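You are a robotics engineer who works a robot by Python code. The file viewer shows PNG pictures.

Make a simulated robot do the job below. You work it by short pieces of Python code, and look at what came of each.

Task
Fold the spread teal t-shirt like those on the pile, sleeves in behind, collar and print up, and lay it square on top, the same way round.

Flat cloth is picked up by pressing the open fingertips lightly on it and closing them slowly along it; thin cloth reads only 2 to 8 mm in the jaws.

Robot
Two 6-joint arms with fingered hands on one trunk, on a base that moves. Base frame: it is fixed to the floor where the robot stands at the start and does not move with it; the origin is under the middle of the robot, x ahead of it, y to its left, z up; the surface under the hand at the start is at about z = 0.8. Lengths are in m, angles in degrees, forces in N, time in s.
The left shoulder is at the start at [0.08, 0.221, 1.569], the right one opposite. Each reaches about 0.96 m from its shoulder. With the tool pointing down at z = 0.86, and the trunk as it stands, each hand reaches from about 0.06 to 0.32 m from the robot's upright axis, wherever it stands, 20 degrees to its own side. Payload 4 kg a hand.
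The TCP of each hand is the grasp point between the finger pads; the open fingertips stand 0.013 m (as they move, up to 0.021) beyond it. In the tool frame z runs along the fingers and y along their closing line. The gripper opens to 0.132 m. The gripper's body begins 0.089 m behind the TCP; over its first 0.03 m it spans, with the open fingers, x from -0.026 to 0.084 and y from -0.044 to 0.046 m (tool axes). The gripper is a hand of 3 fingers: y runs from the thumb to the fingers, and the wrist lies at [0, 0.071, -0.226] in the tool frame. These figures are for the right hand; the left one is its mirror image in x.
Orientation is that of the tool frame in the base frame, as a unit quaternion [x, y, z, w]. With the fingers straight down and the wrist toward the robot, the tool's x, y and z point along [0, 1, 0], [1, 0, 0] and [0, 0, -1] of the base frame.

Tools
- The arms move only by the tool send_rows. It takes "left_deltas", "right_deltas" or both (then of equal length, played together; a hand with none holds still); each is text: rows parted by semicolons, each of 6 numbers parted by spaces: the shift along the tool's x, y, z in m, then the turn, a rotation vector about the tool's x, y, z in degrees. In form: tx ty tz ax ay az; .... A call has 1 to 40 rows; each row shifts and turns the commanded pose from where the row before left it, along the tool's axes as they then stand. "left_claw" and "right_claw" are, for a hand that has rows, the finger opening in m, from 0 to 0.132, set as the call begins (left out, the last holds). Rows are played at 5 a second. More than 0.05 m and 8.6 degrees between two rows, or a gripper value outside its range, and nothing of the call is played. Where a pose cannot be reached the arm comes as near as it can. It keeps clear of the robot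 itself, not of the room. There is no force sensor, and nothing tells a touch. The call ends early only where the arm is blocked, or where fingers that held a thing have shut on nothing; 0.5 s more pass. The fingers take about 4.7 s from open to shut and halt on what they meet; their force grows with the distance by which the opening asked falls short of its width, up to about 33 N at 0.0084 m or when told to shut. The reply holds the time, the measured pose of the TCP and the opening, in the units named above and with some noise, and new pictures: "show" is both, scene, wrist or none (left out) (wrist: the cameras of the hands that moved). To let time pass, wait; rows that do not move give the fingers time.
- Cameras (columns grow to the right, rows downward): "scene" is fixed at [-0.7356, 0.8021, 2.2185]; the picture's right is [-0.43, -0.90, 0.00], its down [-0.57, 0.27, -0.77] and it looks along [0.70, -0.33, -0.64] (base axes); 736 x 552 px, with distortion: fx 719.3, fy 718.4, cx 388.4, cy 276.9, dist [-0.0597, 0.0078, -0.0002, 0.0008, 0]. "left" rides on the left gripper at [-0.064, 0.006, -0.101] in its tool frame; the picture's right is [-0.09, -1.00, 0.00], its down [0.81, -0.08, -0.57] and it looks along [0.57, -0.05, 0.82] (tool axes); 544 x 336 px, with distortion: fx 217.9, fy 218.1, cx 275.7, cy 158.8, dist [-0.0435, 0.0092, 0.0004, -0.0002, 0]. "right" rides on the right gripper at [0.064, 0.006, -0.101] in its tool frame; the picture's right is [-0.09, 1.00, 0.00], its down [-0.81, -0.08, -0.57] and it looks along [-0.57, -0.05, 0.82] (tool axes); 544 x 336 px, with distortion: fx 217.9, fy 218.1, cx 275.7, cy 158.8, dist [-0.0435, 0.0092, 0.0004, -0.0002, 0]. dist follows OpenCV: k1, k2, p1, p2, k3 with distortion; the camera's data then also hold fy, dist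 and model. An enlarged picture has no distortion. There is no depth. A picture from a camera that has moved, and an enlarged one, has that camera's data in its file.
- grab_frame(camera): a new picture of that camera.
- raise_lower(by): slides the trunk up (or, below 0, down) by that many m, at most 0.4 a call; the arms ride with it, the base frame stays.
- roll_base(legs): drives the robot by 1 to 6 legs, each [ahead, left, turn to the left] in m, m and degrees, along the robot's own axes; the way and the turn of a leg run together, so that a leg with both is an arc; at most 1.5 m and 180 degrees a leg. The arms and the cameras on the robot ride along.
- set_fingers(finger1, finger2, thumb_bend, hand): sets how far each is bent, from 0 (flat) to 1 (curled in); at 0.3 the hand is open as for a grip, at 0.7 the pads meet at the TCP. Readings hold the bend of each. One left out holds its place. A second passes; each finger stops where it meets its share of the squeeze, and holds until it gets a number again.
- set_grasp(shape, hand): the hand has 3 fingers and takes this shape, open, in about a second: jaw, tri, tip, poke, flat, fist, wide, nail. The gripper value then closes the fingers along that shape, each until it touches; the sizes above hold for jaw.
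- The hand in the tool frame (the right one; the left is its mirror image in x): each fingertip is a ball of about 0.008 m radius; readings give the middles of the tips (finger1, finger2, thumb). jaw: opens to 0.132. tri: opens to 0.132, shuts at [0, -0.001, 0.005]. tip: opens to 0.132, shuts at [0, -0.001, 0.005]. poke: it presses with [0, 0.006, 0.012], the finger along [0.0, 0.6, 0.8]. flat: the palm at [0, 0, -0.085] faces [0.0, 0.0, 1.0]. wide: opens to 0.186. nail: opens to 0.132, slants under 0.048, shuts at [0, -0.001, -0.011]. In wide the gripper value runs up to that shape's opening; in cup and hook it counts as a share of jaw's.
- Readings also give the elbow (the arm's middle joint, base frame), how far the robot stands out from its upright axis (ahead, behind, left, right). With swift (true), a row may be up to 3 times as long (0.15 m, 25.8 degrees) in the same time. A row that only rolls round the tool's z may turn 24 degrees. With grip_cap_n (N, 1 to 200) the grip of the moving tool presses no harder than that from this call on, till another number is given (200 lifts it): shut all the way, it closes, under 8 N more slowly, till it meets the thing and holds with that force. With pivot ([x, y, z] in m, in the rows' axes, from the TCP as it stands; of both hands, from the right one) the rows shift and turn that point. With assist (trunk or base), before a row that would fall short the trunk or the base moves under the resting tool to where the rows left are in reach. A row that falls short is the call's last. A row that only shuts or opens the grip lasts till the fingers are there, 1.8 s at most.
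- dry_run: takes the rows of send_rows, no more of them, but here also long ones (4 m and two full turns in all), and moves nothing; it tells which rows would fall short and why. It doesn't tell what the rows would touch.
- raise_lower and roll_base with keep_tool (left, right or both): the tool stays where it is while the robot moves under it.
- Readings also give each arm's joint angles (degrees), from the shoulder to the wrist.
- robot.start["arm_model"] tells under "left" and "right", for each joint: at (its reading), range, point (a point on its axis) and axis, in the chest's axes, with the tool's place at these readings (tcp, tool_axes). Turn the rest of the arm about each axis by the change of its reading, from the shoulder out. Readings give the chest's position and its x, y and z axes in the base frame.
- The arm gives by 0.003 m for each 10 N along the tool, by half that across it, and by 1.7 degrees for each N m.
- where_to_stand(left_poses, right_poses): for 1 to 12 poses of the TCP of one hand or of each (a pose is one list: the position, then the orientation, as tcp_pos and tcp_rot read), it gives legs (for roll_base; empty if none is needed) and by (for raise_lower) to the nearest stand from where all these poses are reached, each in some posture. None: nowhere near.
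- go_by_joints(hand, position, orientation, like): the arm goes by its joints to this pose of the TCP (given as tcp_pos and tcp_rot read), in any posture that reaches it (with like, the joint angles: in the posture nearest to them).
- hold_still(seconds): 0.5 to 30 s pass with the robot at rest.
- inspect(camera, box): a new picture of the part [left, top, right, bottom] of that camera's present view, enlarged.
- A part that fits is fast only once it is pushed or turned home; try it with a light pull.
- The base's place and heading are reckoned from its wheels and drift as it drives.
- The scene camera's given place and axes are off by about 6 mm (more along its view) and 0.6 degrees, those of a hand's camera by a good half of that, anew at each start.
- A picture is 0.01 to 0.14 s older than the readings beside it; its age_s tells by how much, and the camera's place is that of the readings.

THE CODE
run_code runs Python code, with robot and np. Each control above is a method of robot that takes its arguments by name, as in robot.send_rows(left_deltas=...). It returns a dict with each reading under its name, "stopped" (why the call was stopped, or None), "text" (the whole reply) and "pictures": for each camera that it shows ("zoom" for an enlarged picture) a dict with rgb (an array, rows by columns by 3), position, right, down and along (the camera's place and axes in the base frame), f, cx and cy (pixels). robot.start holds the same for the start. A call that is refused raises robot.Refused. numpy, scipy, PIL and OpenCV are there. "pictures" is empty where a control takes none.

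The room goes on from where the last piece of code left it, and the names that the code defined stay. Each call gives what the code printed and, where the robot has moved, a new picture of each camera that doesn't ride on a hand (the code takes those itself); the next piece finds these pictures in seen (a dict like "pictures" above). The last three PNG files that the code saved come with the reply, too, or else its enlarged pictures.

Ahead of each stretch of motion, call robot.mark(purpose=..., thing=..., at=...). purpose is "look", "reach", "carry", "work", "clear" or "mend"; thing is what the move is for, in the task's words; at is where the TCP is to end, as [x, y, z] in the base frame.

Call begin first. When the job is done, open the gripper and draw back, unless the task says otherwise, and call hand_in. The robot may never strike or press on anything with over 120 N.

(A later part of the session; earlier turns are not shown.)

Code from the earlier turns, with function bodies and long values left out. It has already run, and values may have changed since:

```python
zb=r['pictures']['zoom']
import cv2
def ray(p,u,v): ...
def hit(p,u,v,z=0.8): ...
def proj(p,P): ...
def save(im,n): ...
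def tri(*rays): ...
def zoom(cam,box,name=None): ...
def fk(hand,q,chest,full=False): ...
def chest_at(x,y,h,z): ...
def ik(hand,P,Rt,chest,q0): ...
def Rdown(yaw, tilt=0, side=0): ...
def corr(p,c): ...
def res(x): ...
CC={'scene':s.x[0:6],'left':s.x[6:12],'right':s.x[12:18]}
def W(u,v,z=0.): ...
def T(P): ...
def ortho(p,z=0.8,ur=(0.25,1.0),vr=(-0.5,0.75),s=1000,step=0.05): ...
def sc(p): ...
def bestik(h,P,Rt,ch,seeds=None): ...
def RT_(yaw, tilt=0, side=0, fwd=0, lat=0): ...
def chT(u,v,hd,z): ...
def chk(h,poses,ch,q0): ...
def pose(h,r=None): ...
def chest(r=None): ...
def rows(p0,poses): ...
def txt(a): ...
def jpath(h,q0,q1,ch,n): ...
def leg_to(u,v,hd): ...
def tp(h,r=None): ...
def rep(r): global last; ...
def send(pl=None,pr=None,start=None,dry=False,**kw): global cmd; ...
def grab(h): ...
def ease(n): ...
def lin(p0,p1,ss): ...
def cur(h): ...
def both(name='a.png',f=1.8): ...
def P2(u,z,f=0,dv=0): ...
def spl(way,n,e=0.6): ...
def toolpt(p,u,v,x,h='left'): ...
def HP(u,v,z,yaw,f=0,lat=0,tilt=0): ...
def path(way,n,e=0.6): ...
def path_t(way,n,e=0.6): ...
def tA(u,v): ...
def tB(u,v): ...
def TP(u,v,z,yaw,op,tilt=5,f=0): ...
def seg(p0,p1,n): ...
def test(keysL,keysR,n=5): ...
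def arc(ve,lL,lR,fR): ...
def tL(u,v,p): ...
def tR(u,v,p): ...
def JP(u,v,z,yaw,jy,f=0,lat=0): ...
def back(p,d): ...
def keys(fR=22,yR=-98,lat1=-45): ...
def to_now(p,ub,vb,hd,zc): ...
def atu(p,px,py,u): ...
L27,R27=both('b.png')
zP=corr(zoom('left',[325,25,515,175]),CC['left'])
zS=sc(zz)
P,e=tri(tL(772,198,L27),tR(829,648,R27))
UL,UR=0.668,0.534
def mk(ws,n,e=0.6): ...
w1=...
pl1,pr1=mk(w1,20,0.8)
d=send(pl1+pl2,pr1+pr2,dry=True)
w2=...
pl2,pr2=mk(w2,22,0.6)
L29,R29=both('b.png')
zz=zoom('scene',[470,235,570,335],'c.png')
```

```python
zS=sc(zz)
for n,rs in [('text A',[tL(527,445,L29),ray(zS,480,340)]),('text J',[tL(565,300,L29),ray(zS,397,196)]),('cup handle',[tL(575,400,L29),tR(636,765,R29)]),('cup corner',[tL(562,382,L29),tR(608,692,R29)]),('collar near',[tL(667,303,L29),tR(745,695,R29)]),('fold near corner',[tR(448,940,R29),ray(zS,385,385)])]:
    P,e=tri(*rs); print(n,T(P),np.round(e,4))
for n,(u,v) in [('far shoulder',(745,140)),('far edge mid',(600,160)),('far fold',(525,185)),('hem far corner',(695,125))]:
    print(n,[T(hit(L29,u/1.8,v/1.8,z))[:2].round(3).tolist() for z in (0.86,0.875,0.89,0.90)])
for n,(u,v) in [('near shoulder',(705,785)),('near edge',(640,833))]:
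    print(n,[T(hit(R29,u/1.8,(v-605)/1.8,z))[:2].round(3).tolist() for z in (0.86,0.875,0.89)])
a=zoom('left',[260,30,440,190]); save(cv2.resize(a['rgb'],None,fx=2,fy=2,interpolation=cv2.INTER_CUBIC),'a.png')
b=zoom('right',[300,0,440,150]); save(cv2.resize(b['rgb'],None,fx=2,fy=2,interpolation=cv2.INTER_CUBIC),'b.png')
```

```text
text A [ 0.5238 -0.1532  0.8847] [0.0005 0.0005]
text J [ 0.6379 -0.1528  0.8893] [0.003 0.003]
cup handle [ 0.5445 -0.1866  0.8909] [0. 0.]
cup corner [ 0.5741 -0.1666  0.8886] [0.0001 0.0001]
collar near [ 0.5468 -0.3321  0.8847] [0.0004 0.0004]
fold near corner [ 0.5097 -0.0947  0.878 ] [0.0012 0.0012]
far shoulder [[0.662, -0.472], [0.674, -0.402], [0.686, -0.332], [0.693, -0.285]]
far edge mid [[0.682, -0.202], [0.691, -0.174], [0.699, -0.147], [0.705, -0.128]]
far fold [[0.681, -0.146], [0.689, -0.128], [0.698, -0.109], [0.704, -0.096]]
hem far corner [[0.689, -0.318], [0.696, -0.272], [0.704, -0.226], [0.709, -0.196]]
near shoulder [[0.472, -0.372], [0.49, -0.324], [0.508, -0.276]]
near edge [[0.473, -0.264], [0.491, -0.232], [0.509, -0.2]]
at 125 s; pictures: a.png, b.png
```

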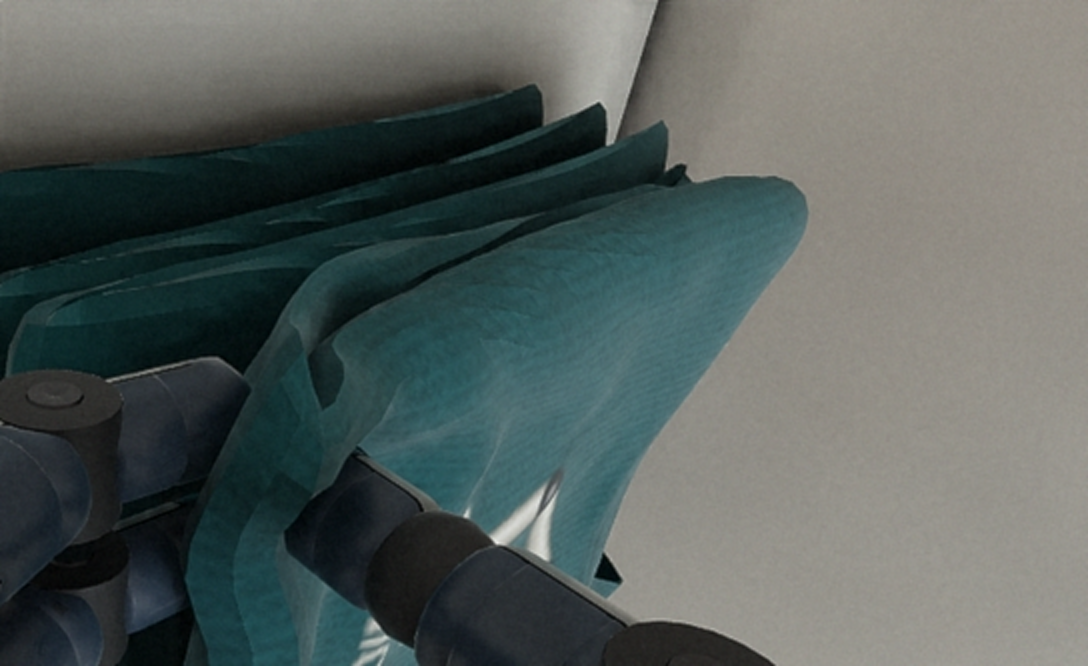

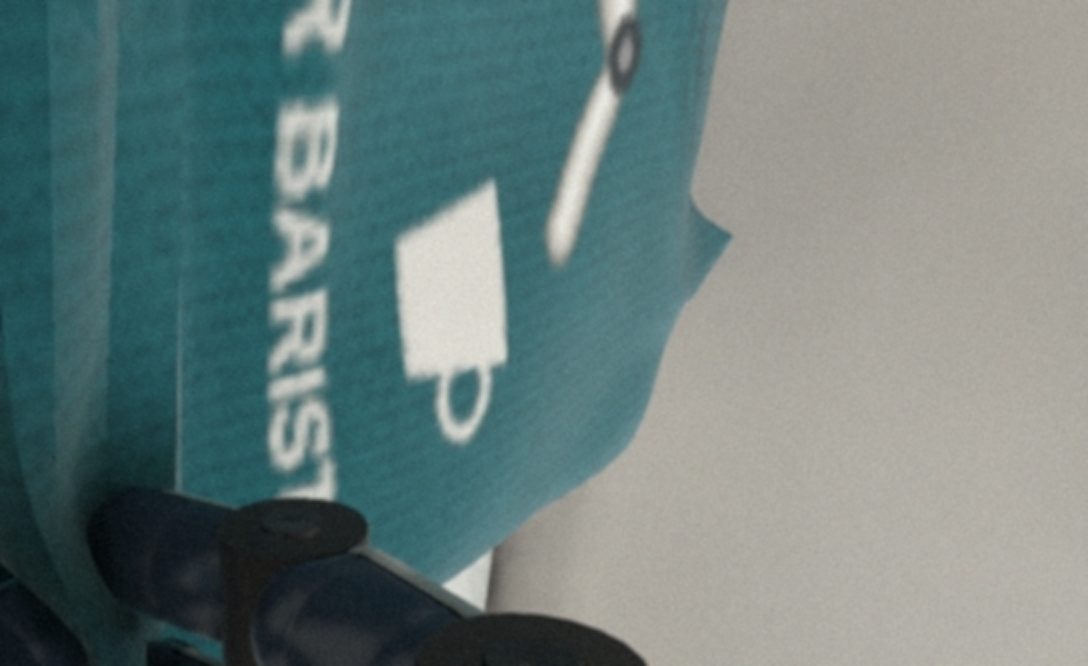

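```python
pl,pr=mk([(-0.108,0.888,-45,0,-90,0),(-0.104,0.886,-46,0,-90,0.0015),(-0.100,0.885,-47,0,-90,0.003)],4)
r=send(pl,pr)
robot.mark(purpose='clear',thing='folded t-shirt on the pile',at=W(0.671,-0.03,0.905).tolist())
ws=[(-0.100,0.885),(-0.0995,0.886),(-0.099,0.887),(-0.098,0.887),(-0.096,0.887),(-0.092,0.887),(-0.085,0.887),(-0.075,0.888),(-0.062,0.891),(-0.048,0.896),(-0.036,0.903),(-0.03,0.908)]
pl=[HP(UL+.003,v,z,90,0,-47) for v,z in ws]; pr=[HP(UR+.003,v,z,-90,0,-47) for v,z in ws]
d=send(pl,pr,dry=True)
if 'every row' in d['text']:
    r=send(pl,pr,left_claw=0.04,right_claw=0.04); L30,R30=both('b.png'); zz=zoom('scene',[470,235,570,335],'c.png')
```

```text
t 126.8 stopped None base [ 0.1237 -0.0059] 0.6 chest z 1.5236
  left [ 0.6716 -0.1     0.8845] yaw 90.1 z [ 0.001 -0.733 -0.681] open 0.0048 q [-12.6, 32.4, 0.0, 19.8, 95.3, -78.5, 51.8] 
     tips [[-0.0124, 0.0081, 0.004], [0.0122, 0.0078, 0.0068], [0.0005, -0.0106, 0.0027]] [0.7, 0.7, 0.68]
  right [ 0.5358 -0.0997  0.885 ] yaw -89.8 z [-0.001 -0.733 -0.68 ] open 0.0 q [-36.1, 5.4, 0.0, 80.5, -5.7, -90.1, 126.6] 
     tips [[0.0117, 0.0048, 0.006], [-0.0115, 0.0068, 0.0061], [0.0003, -0.0115, 0.0035]] [0.71, 0.71, 0.68]
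left rows 12 max 0.0149 0.0
right rows 12 max 0.0149 0.0
every row is in reach
left fingertips at the last pose, as now bent (base frame): [[0.666, -0.157, 0.899], [0.642, -0.154, 0.898], [0.652, -0.167, 0.914]]
right fingertips at the last pose, as now bent (base frame): [[0.531, -0.141, 0.908], [0.507, -0.137, 0.908], [0.522, -0.126, 0.898]]
t 131.1 stopped None base [ 0.1237 -0.0059] 0.6 chest z 1.5236
  left [ 0.6714 -0.0295  0.9073] yaw 90.2 z [-0.001 -0.735 -0.679] open 0.0406 q [-4.2, 22.2, 0.0, 42.4, 89.2, -85.3, 64.7] 
     tips [[-0.012, 0.0275, 0.0055], [0.0122, 0.0279, 0.0049], [0.0006, -0.0298, 0.0038]] [0.58, 0.58, 0.58]
  right [ 0.536  -0.0291  0.908 ] yaw -89.8 z [-0.002 -0.733 -0.68 ] open 0.0406 q [-43.2, 12.2, 0.0, 75.7, -5.1, -92.8, 133.5] 
     tips [[0.012, 0.0277, 0.0058], [-0.0119, 0.0277, 0.0053], [0.0001, -0.0287, 0.0042]] [0.58, 0.58, 0.58]
at 131 s; pictures: scene, b.png, c.png
```

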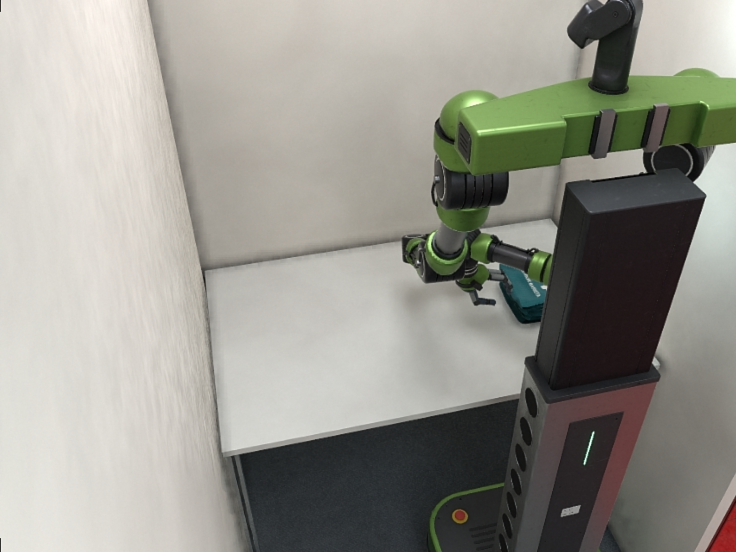

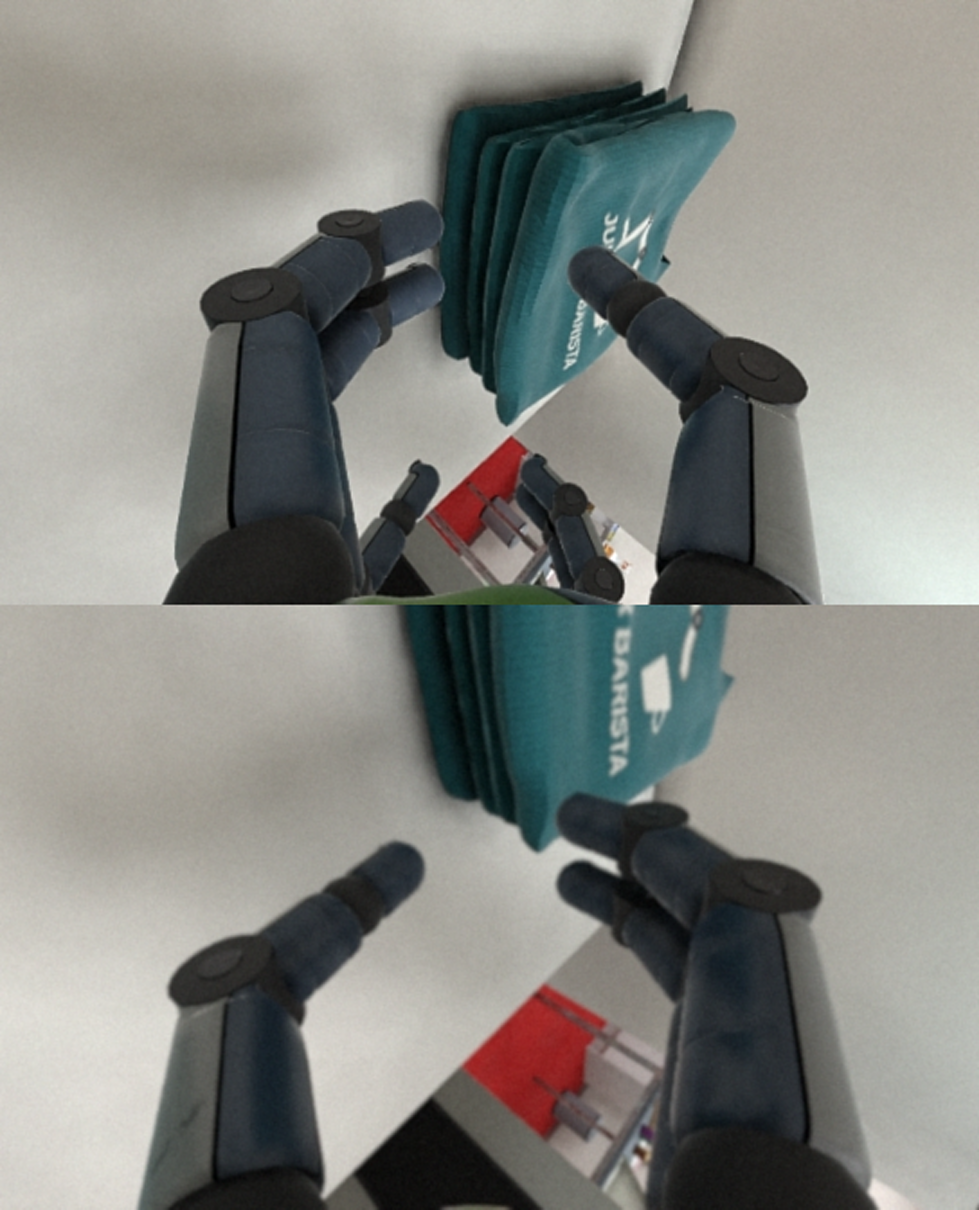

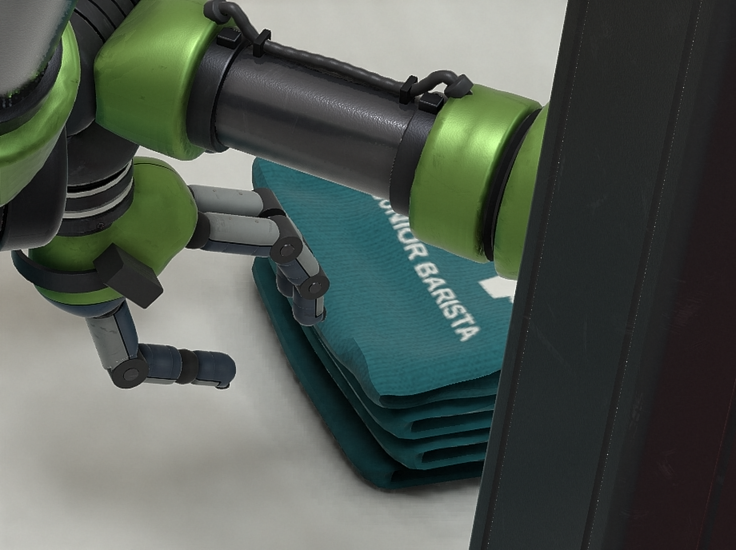

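```python
robot.mark(purpose='clear',thing='folded t-shirt on the pile',at=W(0.69,-0.03,1.07).tolist())
pl=path([(0.671,-0.03,0.908,90,0,-47),(0.678,-0.018,0.97,90,0,-38),(0.69,-0.03,1.07,88,0,-22)],12)
pr=path([(0.537,-0.03,0.908,-90,0,-47),(0.525,-0.025,0.97,-92,6,-38),(0.49,-0.06,1.07,-95,18,-20)],12)
d=send(pl,pr,dry=True)
if 'every row' in d['text']:
    r=send(pl,pr,left_claw=0.132,right_claw=0.132); L31,R31=both('b.png'); zz=zoom('scene',[480,240,570,330],'c.png')
    save(np.hstack([ortho(L31,0.885,(0.45,0.75),(-0.40,-0.04),1800),ortho(R31,0.885,(0.45,0.75),(-0.40,-0.04),1800)]),'a.png')
```

```text
left rows 12 max 0.0176 2.73
right rows 12 max 0.0185 3.65
every row is in reach
left fingertips at the last pose, as now bent (base frame): [[0.689, -0.14, 1.055], [0.666, -0.135, 1.054], [0.665, -0.188, 1.077]]
right fingertips at the last pose, as now bent (base frame): [[0.474, -0.181, 1.078], [0.451, -0.177, 1.071], [0.477, -0.127, 1.057]]
t 134.3 stopped None base [ 0.1237 -0.0059] 0.6 chest z 1.5236
  left [ 0.69   -0.0298  1.0703] yaw 87.8 z [ 0.004 -0.376 -0.927] open 0.1316 q [-11.3, 19.6, 0.0, 88.6, 60.5, -90.3, 109.4] 
     tips [[-0.0117, 0.0746, 0.0051], [0.0125, 0.0744, 0.0052], [0.0003, -0.0752, 0.0036]] [0.3, 0.3, 0.3]
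  right [ 0.4894 -0.06    1.07  ] yaw -95.1 z [ 0.305 -0.327 -0.894] open 0.131 q [-39.3, -11.8, 0.0, 133.2, 5.2, -94.6, 126.7] 
     tips [[0.0124, 0.0736, 0.0048], [-0.0114, 0.0744, 0.0049], [0.0001, -0.0751, 0.0042]] [0.3, 0.3, 0.31]
at 134 s; pictures: scene, b.png, c.png, a.png
```

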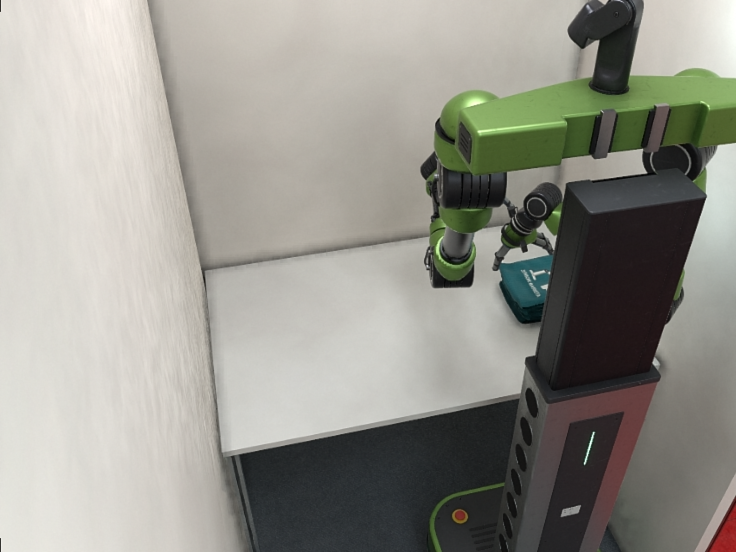

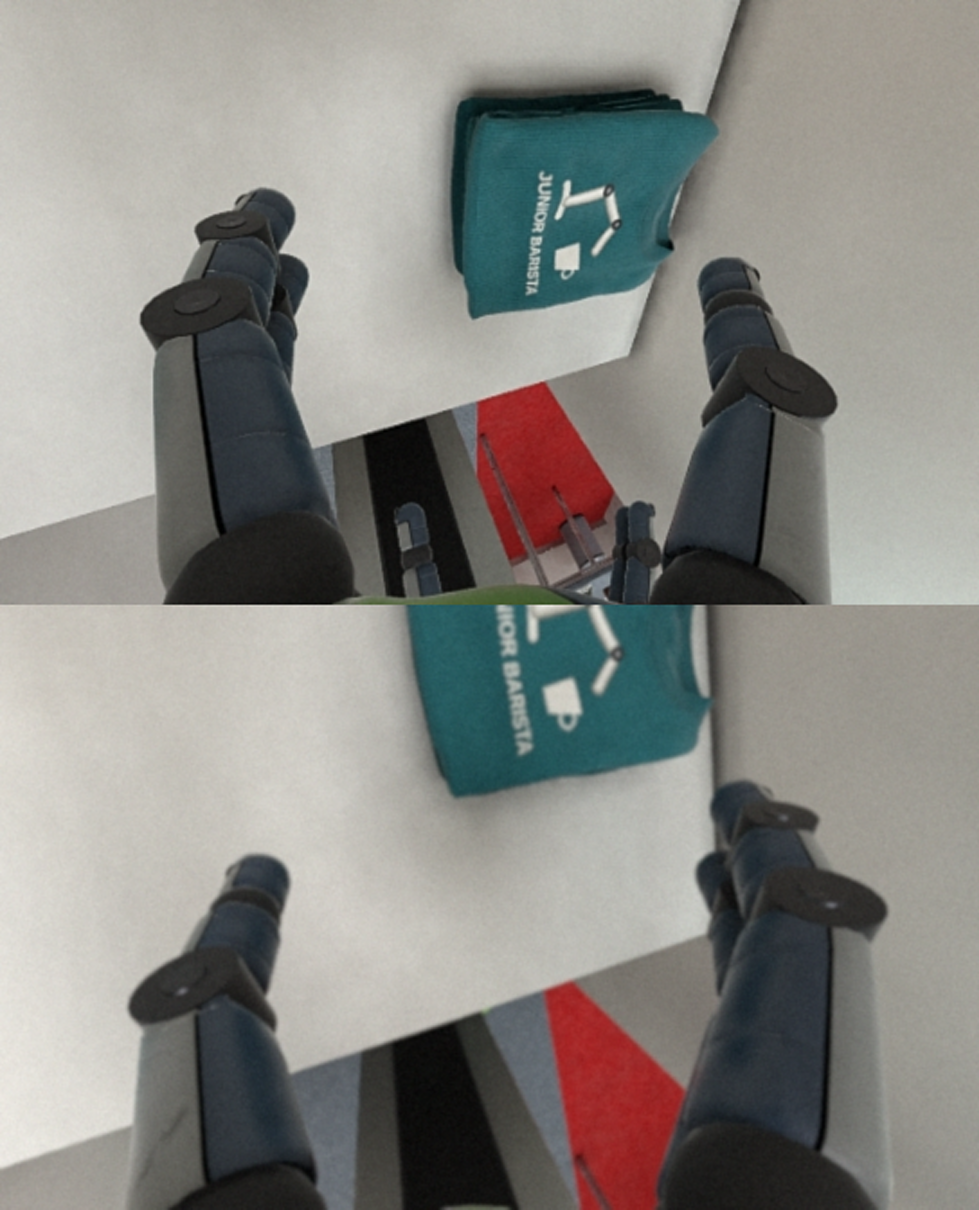

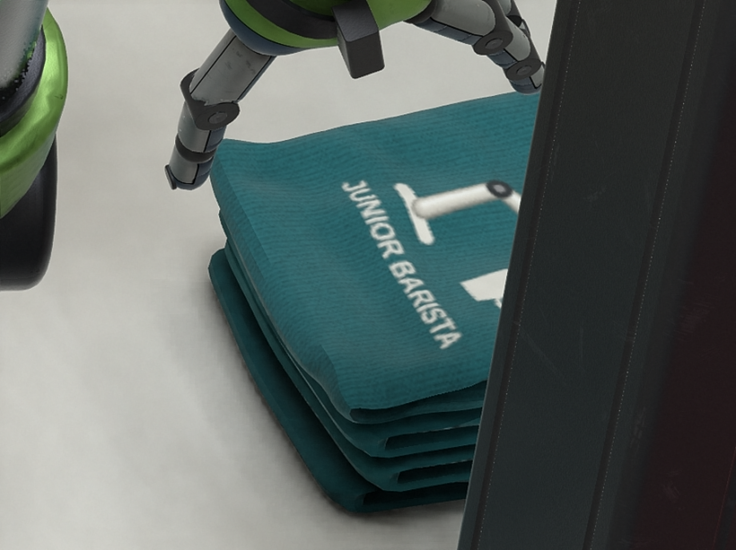

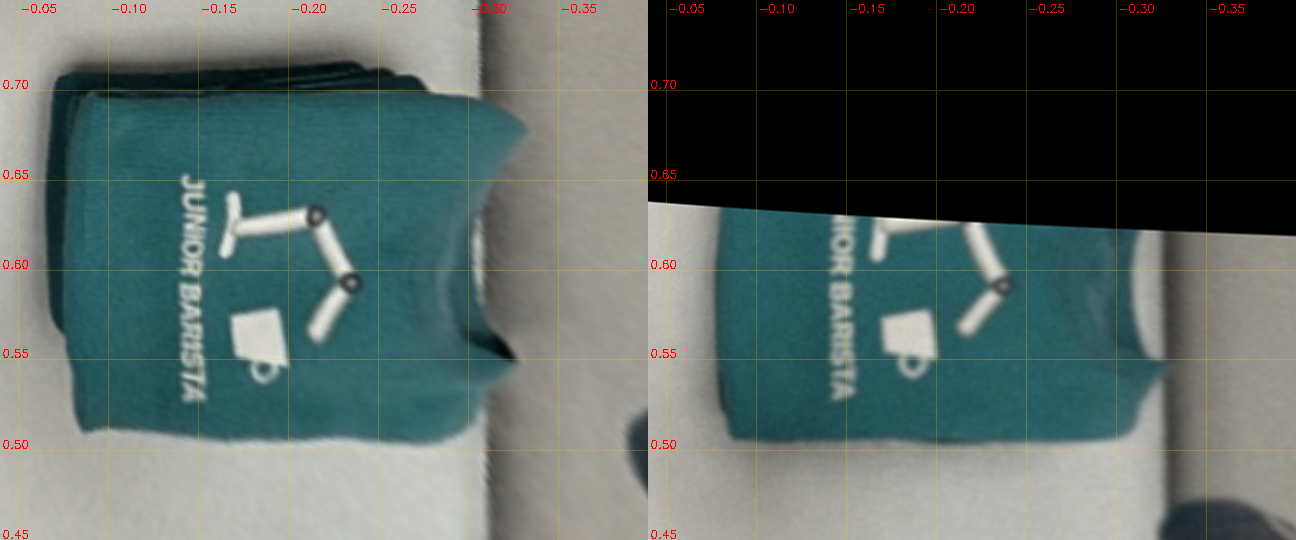

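```python
a=zoom('left',[310,40,410,180]); save(cv2.resize(a['rgb'],None,fx=3,fy=3,interpolation=cv2.INTER_CUBIC),'a.png'); print(a['rgb'].shape)
b=zoom('right',[320,0,420,100]); save(cv2.resize(b['rgb'],None,fx=2.5,fy=2.5,interpolation=cv2.INTER_CUBIC),'b.png')
zS=sc(zz)
for n,rs in [('j1',[tL(609,191,L31),ray(zS,499,188)]),('j2',[tL(617,225,L31),tR(616,653,R31)]),('collar near',[tL(674,250,L31),tR(711,699,R31)]),('fold near',[tL(472,319,L31),tR(456,797,R31)]),('fold far',[tL(480,115,L31),ray(zS,222,140)]),('far sh',[tL(719,130,L31),tL(735,120,L30),tL(745,140,L29)][:2])]:
    P,e=tri(*rs); print(n,T(P),np.round(e,4))
```

```text
(333, 544, 3)
j1 [ 0.6286 -0.2181  0.8854] [0.0008 0.0008]
j2 [ 0.5914 -0.2366  0.8851] [0. 0.]
collar near [ 0.5477 -0.3292  0.8847] [0.0001 0.0001]
fold near [ 0.5052 -0.0887  0.8802] [0.001 0.001]
fold far [ 0.6964 -0.0947  0.8854] [0.0065 0.0065]
far sh [ 0.6856 -0.3232  0.8929] [0.0031 0.0031]
at 134 s; pictures: a.png, b.png
```

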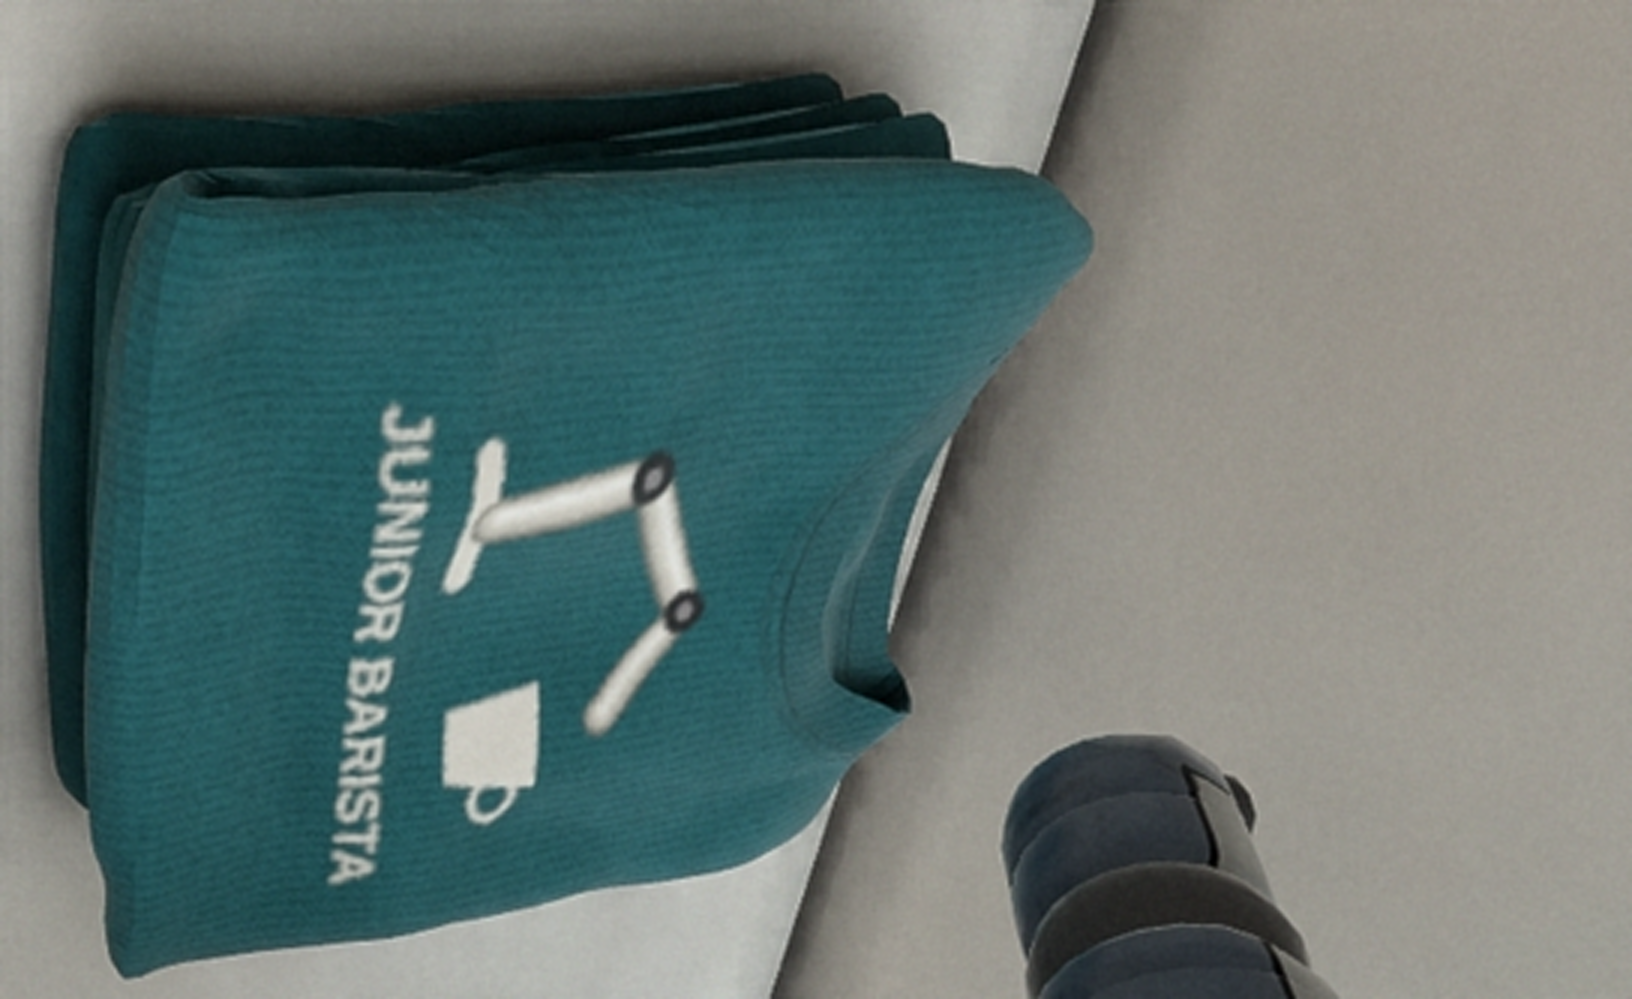

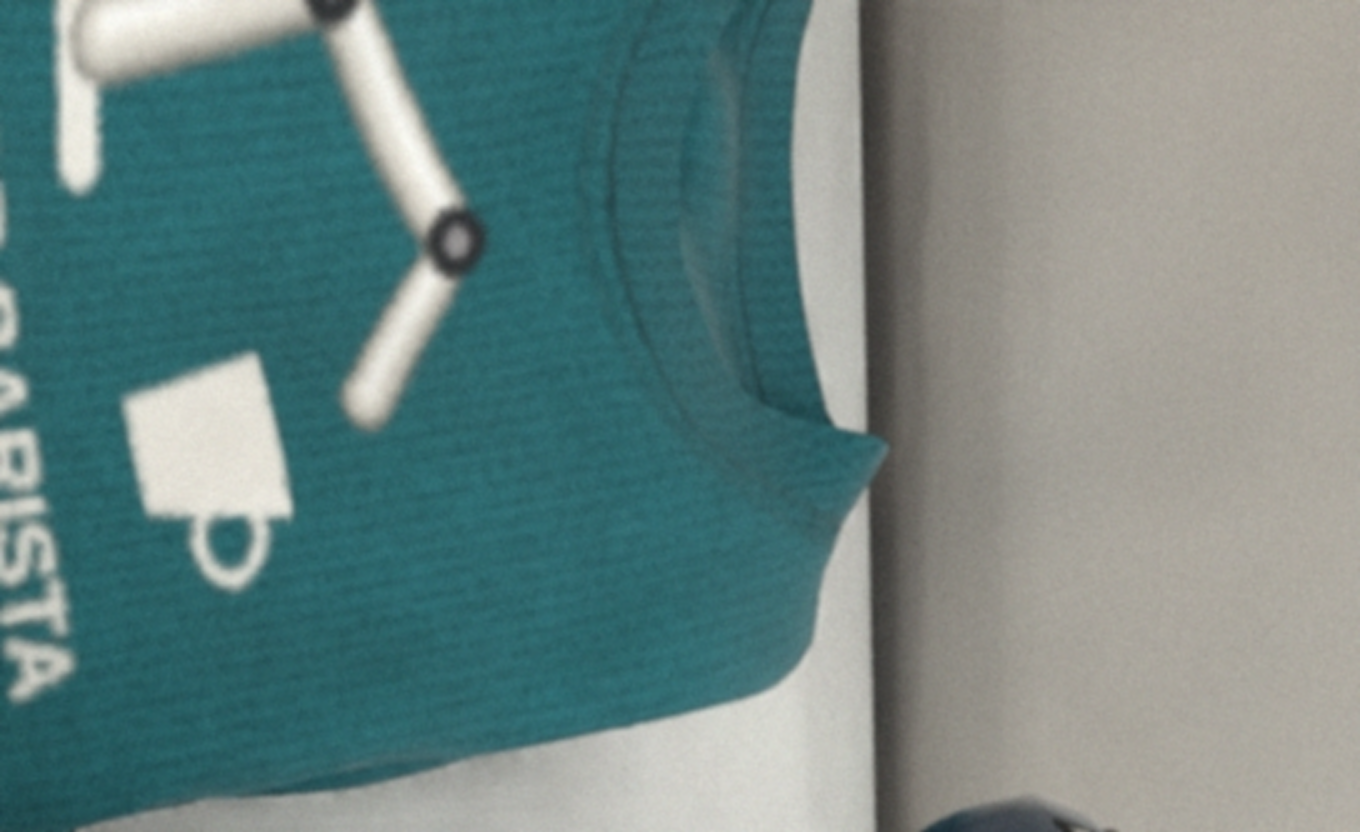

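```python
robot.mark(purpose='look',thing='collar of the folded t-shirt',at=W(0.665,-0.225,1.08).tolist())
pl=path([(0.69,-0.03,1.07,88,0,-22),(0.68,-0.13,1.076,88,0,-18),(0.665,-0.225,1.08,88,0,-14)],10)
d=send(pl,None,dry=True)
if 'every row' in d['text']:
    r=send(pl,None); L32=grab('left')
    uv=proj(L32,np.array([W(u,v,0.885) for u in (0.48,0.73) for v in (-0.05,-0.37)])); bx=[int(max(0,uv[:,0].min())),int(max(0,uv[:,1].min())),int(min(544,uv[:,0].max())),int(min(336,uv[:,1].max()))]
    a=zoom('left',bx); save(cv2.resize(a['rgb'],None,fx=2.5,fy=2.5,interpolation=cv2.INTER_CUBIC),'a.png')
    save(ortho(corr(a,CC['left']),0.883,(0.45,0.75),(-0.40,-0.04),2200),'b.png')
```

```text
left rows 10 max 0.0253 1.04
left hand would fall short: row 8, 9, 10 (row 8: the arm would meet the other arm; short by 0.008 m and 0.0 degrees; the last pose is in reach with the trunk moved by -0.3 m; with assist the robot looks for a place from which the rows are in reach)
left fingertips at the last pose, as now bent (base frame): [[0.638, -0.281, 1.057], [0.614, -0.276, 1.057], [0.594, -0.419, 1.094]]
at 134 s; pictures: scene
```

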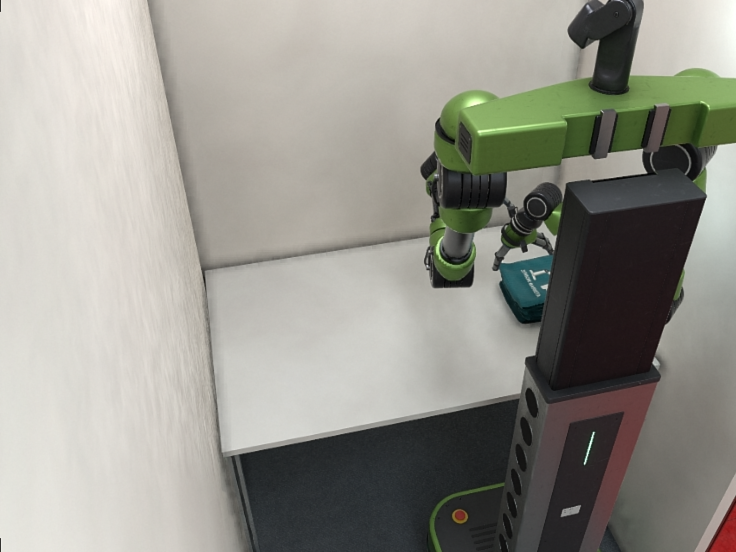

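```python
robot.mark(purpose='look',thing='collar of the folded t-shirt',at=W(0.545,-0.25,1.085).tolist())
pr=path([(0.49,-0.06,1.07,-95,18,-20),(0.52,-0.16,1.08,-95,22,-18),(0.545,-0.25,1.085,-95,25,-16)],10)
d=send(None,pr,dry=True)
if 'every row' in d['text']:
    r=send(None,pr); R32=grab('right')
    uv=proj(R32,np.array([W(u,v,0.885) for u in (0.48,0.73) for v in (-0.05,-0.37)])); bx=[int(max(0,uv[:,0].min())),int(max(0,uv[:,1].min())),int(min(544,uv[:,0].max())),int(min(336,uv[:,1].max()))]
    a=zoom('right',bx); save(cv2.resize(a['rgb'],None,fx=2.5,fy=2.5,interpolation=cv2.INTER_CUBIC),'a.png')
    save(ortho(corr(a,CC['right']),0.883,(0.45,0.75),(-0.40,-0.04),2200),'b.png')
```

```text
right rows 10 max 0.0255 1.05
every row is in reach
right fingertips at the last pose, as now bent (base frame): [[0.48, -0.421, 1.104], [0.458, -0.418, 1.093], [0.508, -0.28, 1.064]]
t 136.8 stopped None base [ 0.1237 -0.0059] 0.6 chest z 1.5236
  left [ 0.6899 -0.0301  1.0702] yaw 87.8 z [ 0.004 -0.376 -0.927] open 0.1316 q [-11.3, 19.6, 0.0, 88.6, 60.5, -90.3, 109.3] 
     tips [[-0.0117, 0.0746, 0.0051], [0.0125, 0.0744, 0.0052], [0.0003, -0.0752, 0.0036]] [0.3, 0.3, 0.3]
  right [ 0.5438 -0.2501  1.0852] yaw -94.6 z [ 0.417 -0.249 -0.874] open 0.131 q [8.7, -16.6, 0.0, 138.1, 29.2, -99.7, 84.7] 
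     tips [[0.0124, 0.0736, 0.0048], [-0.0114, 0.0744, 0.0049], [0.0001, -0.0751, 0.0042]] [0.3, 0.3, 0.31]
at 137 s; pictures: scene, a.png, b.png
```

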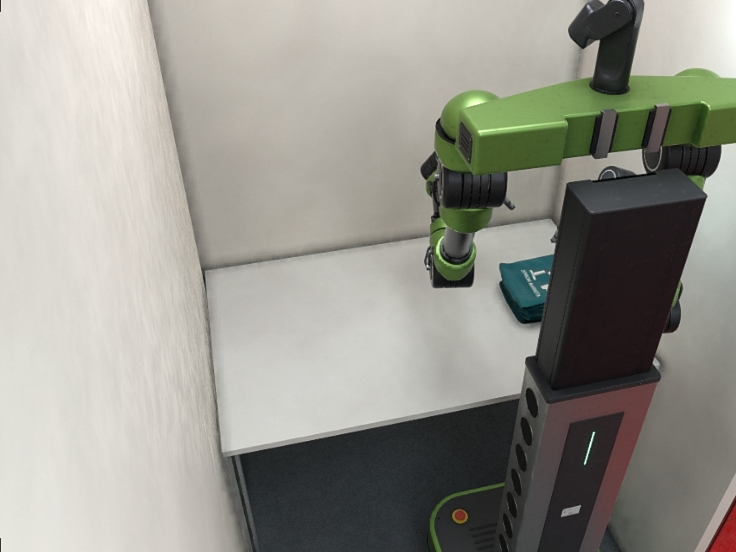

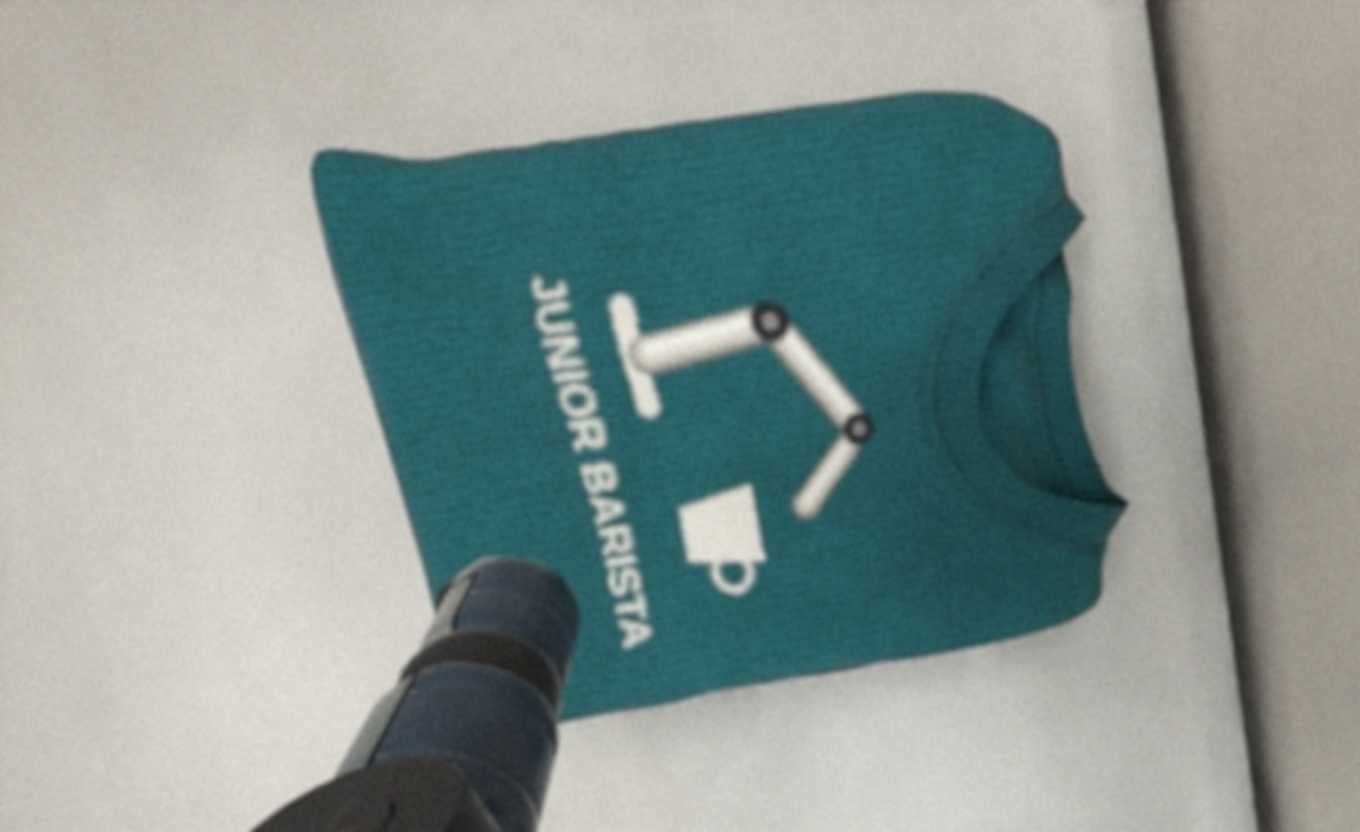

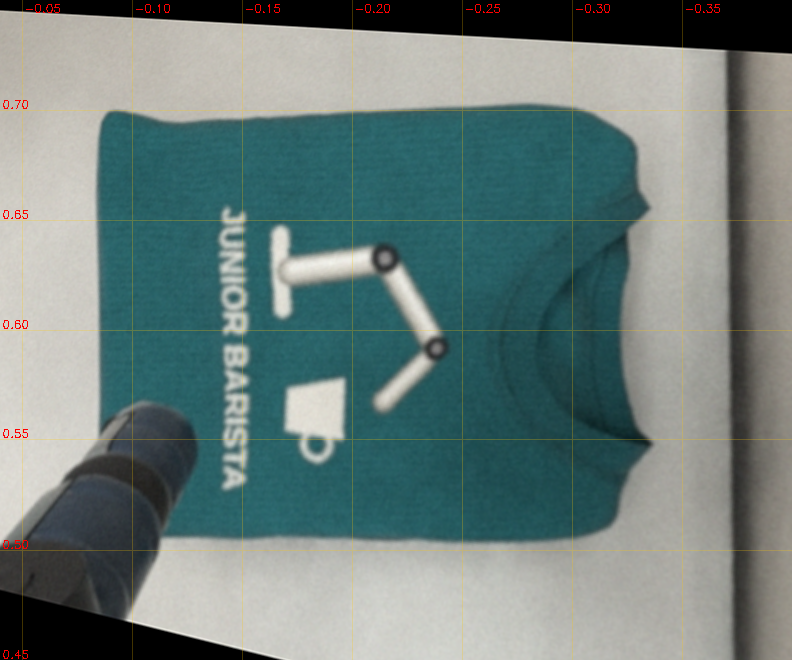

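Request:
hand_in()

```text
Handed in.
```

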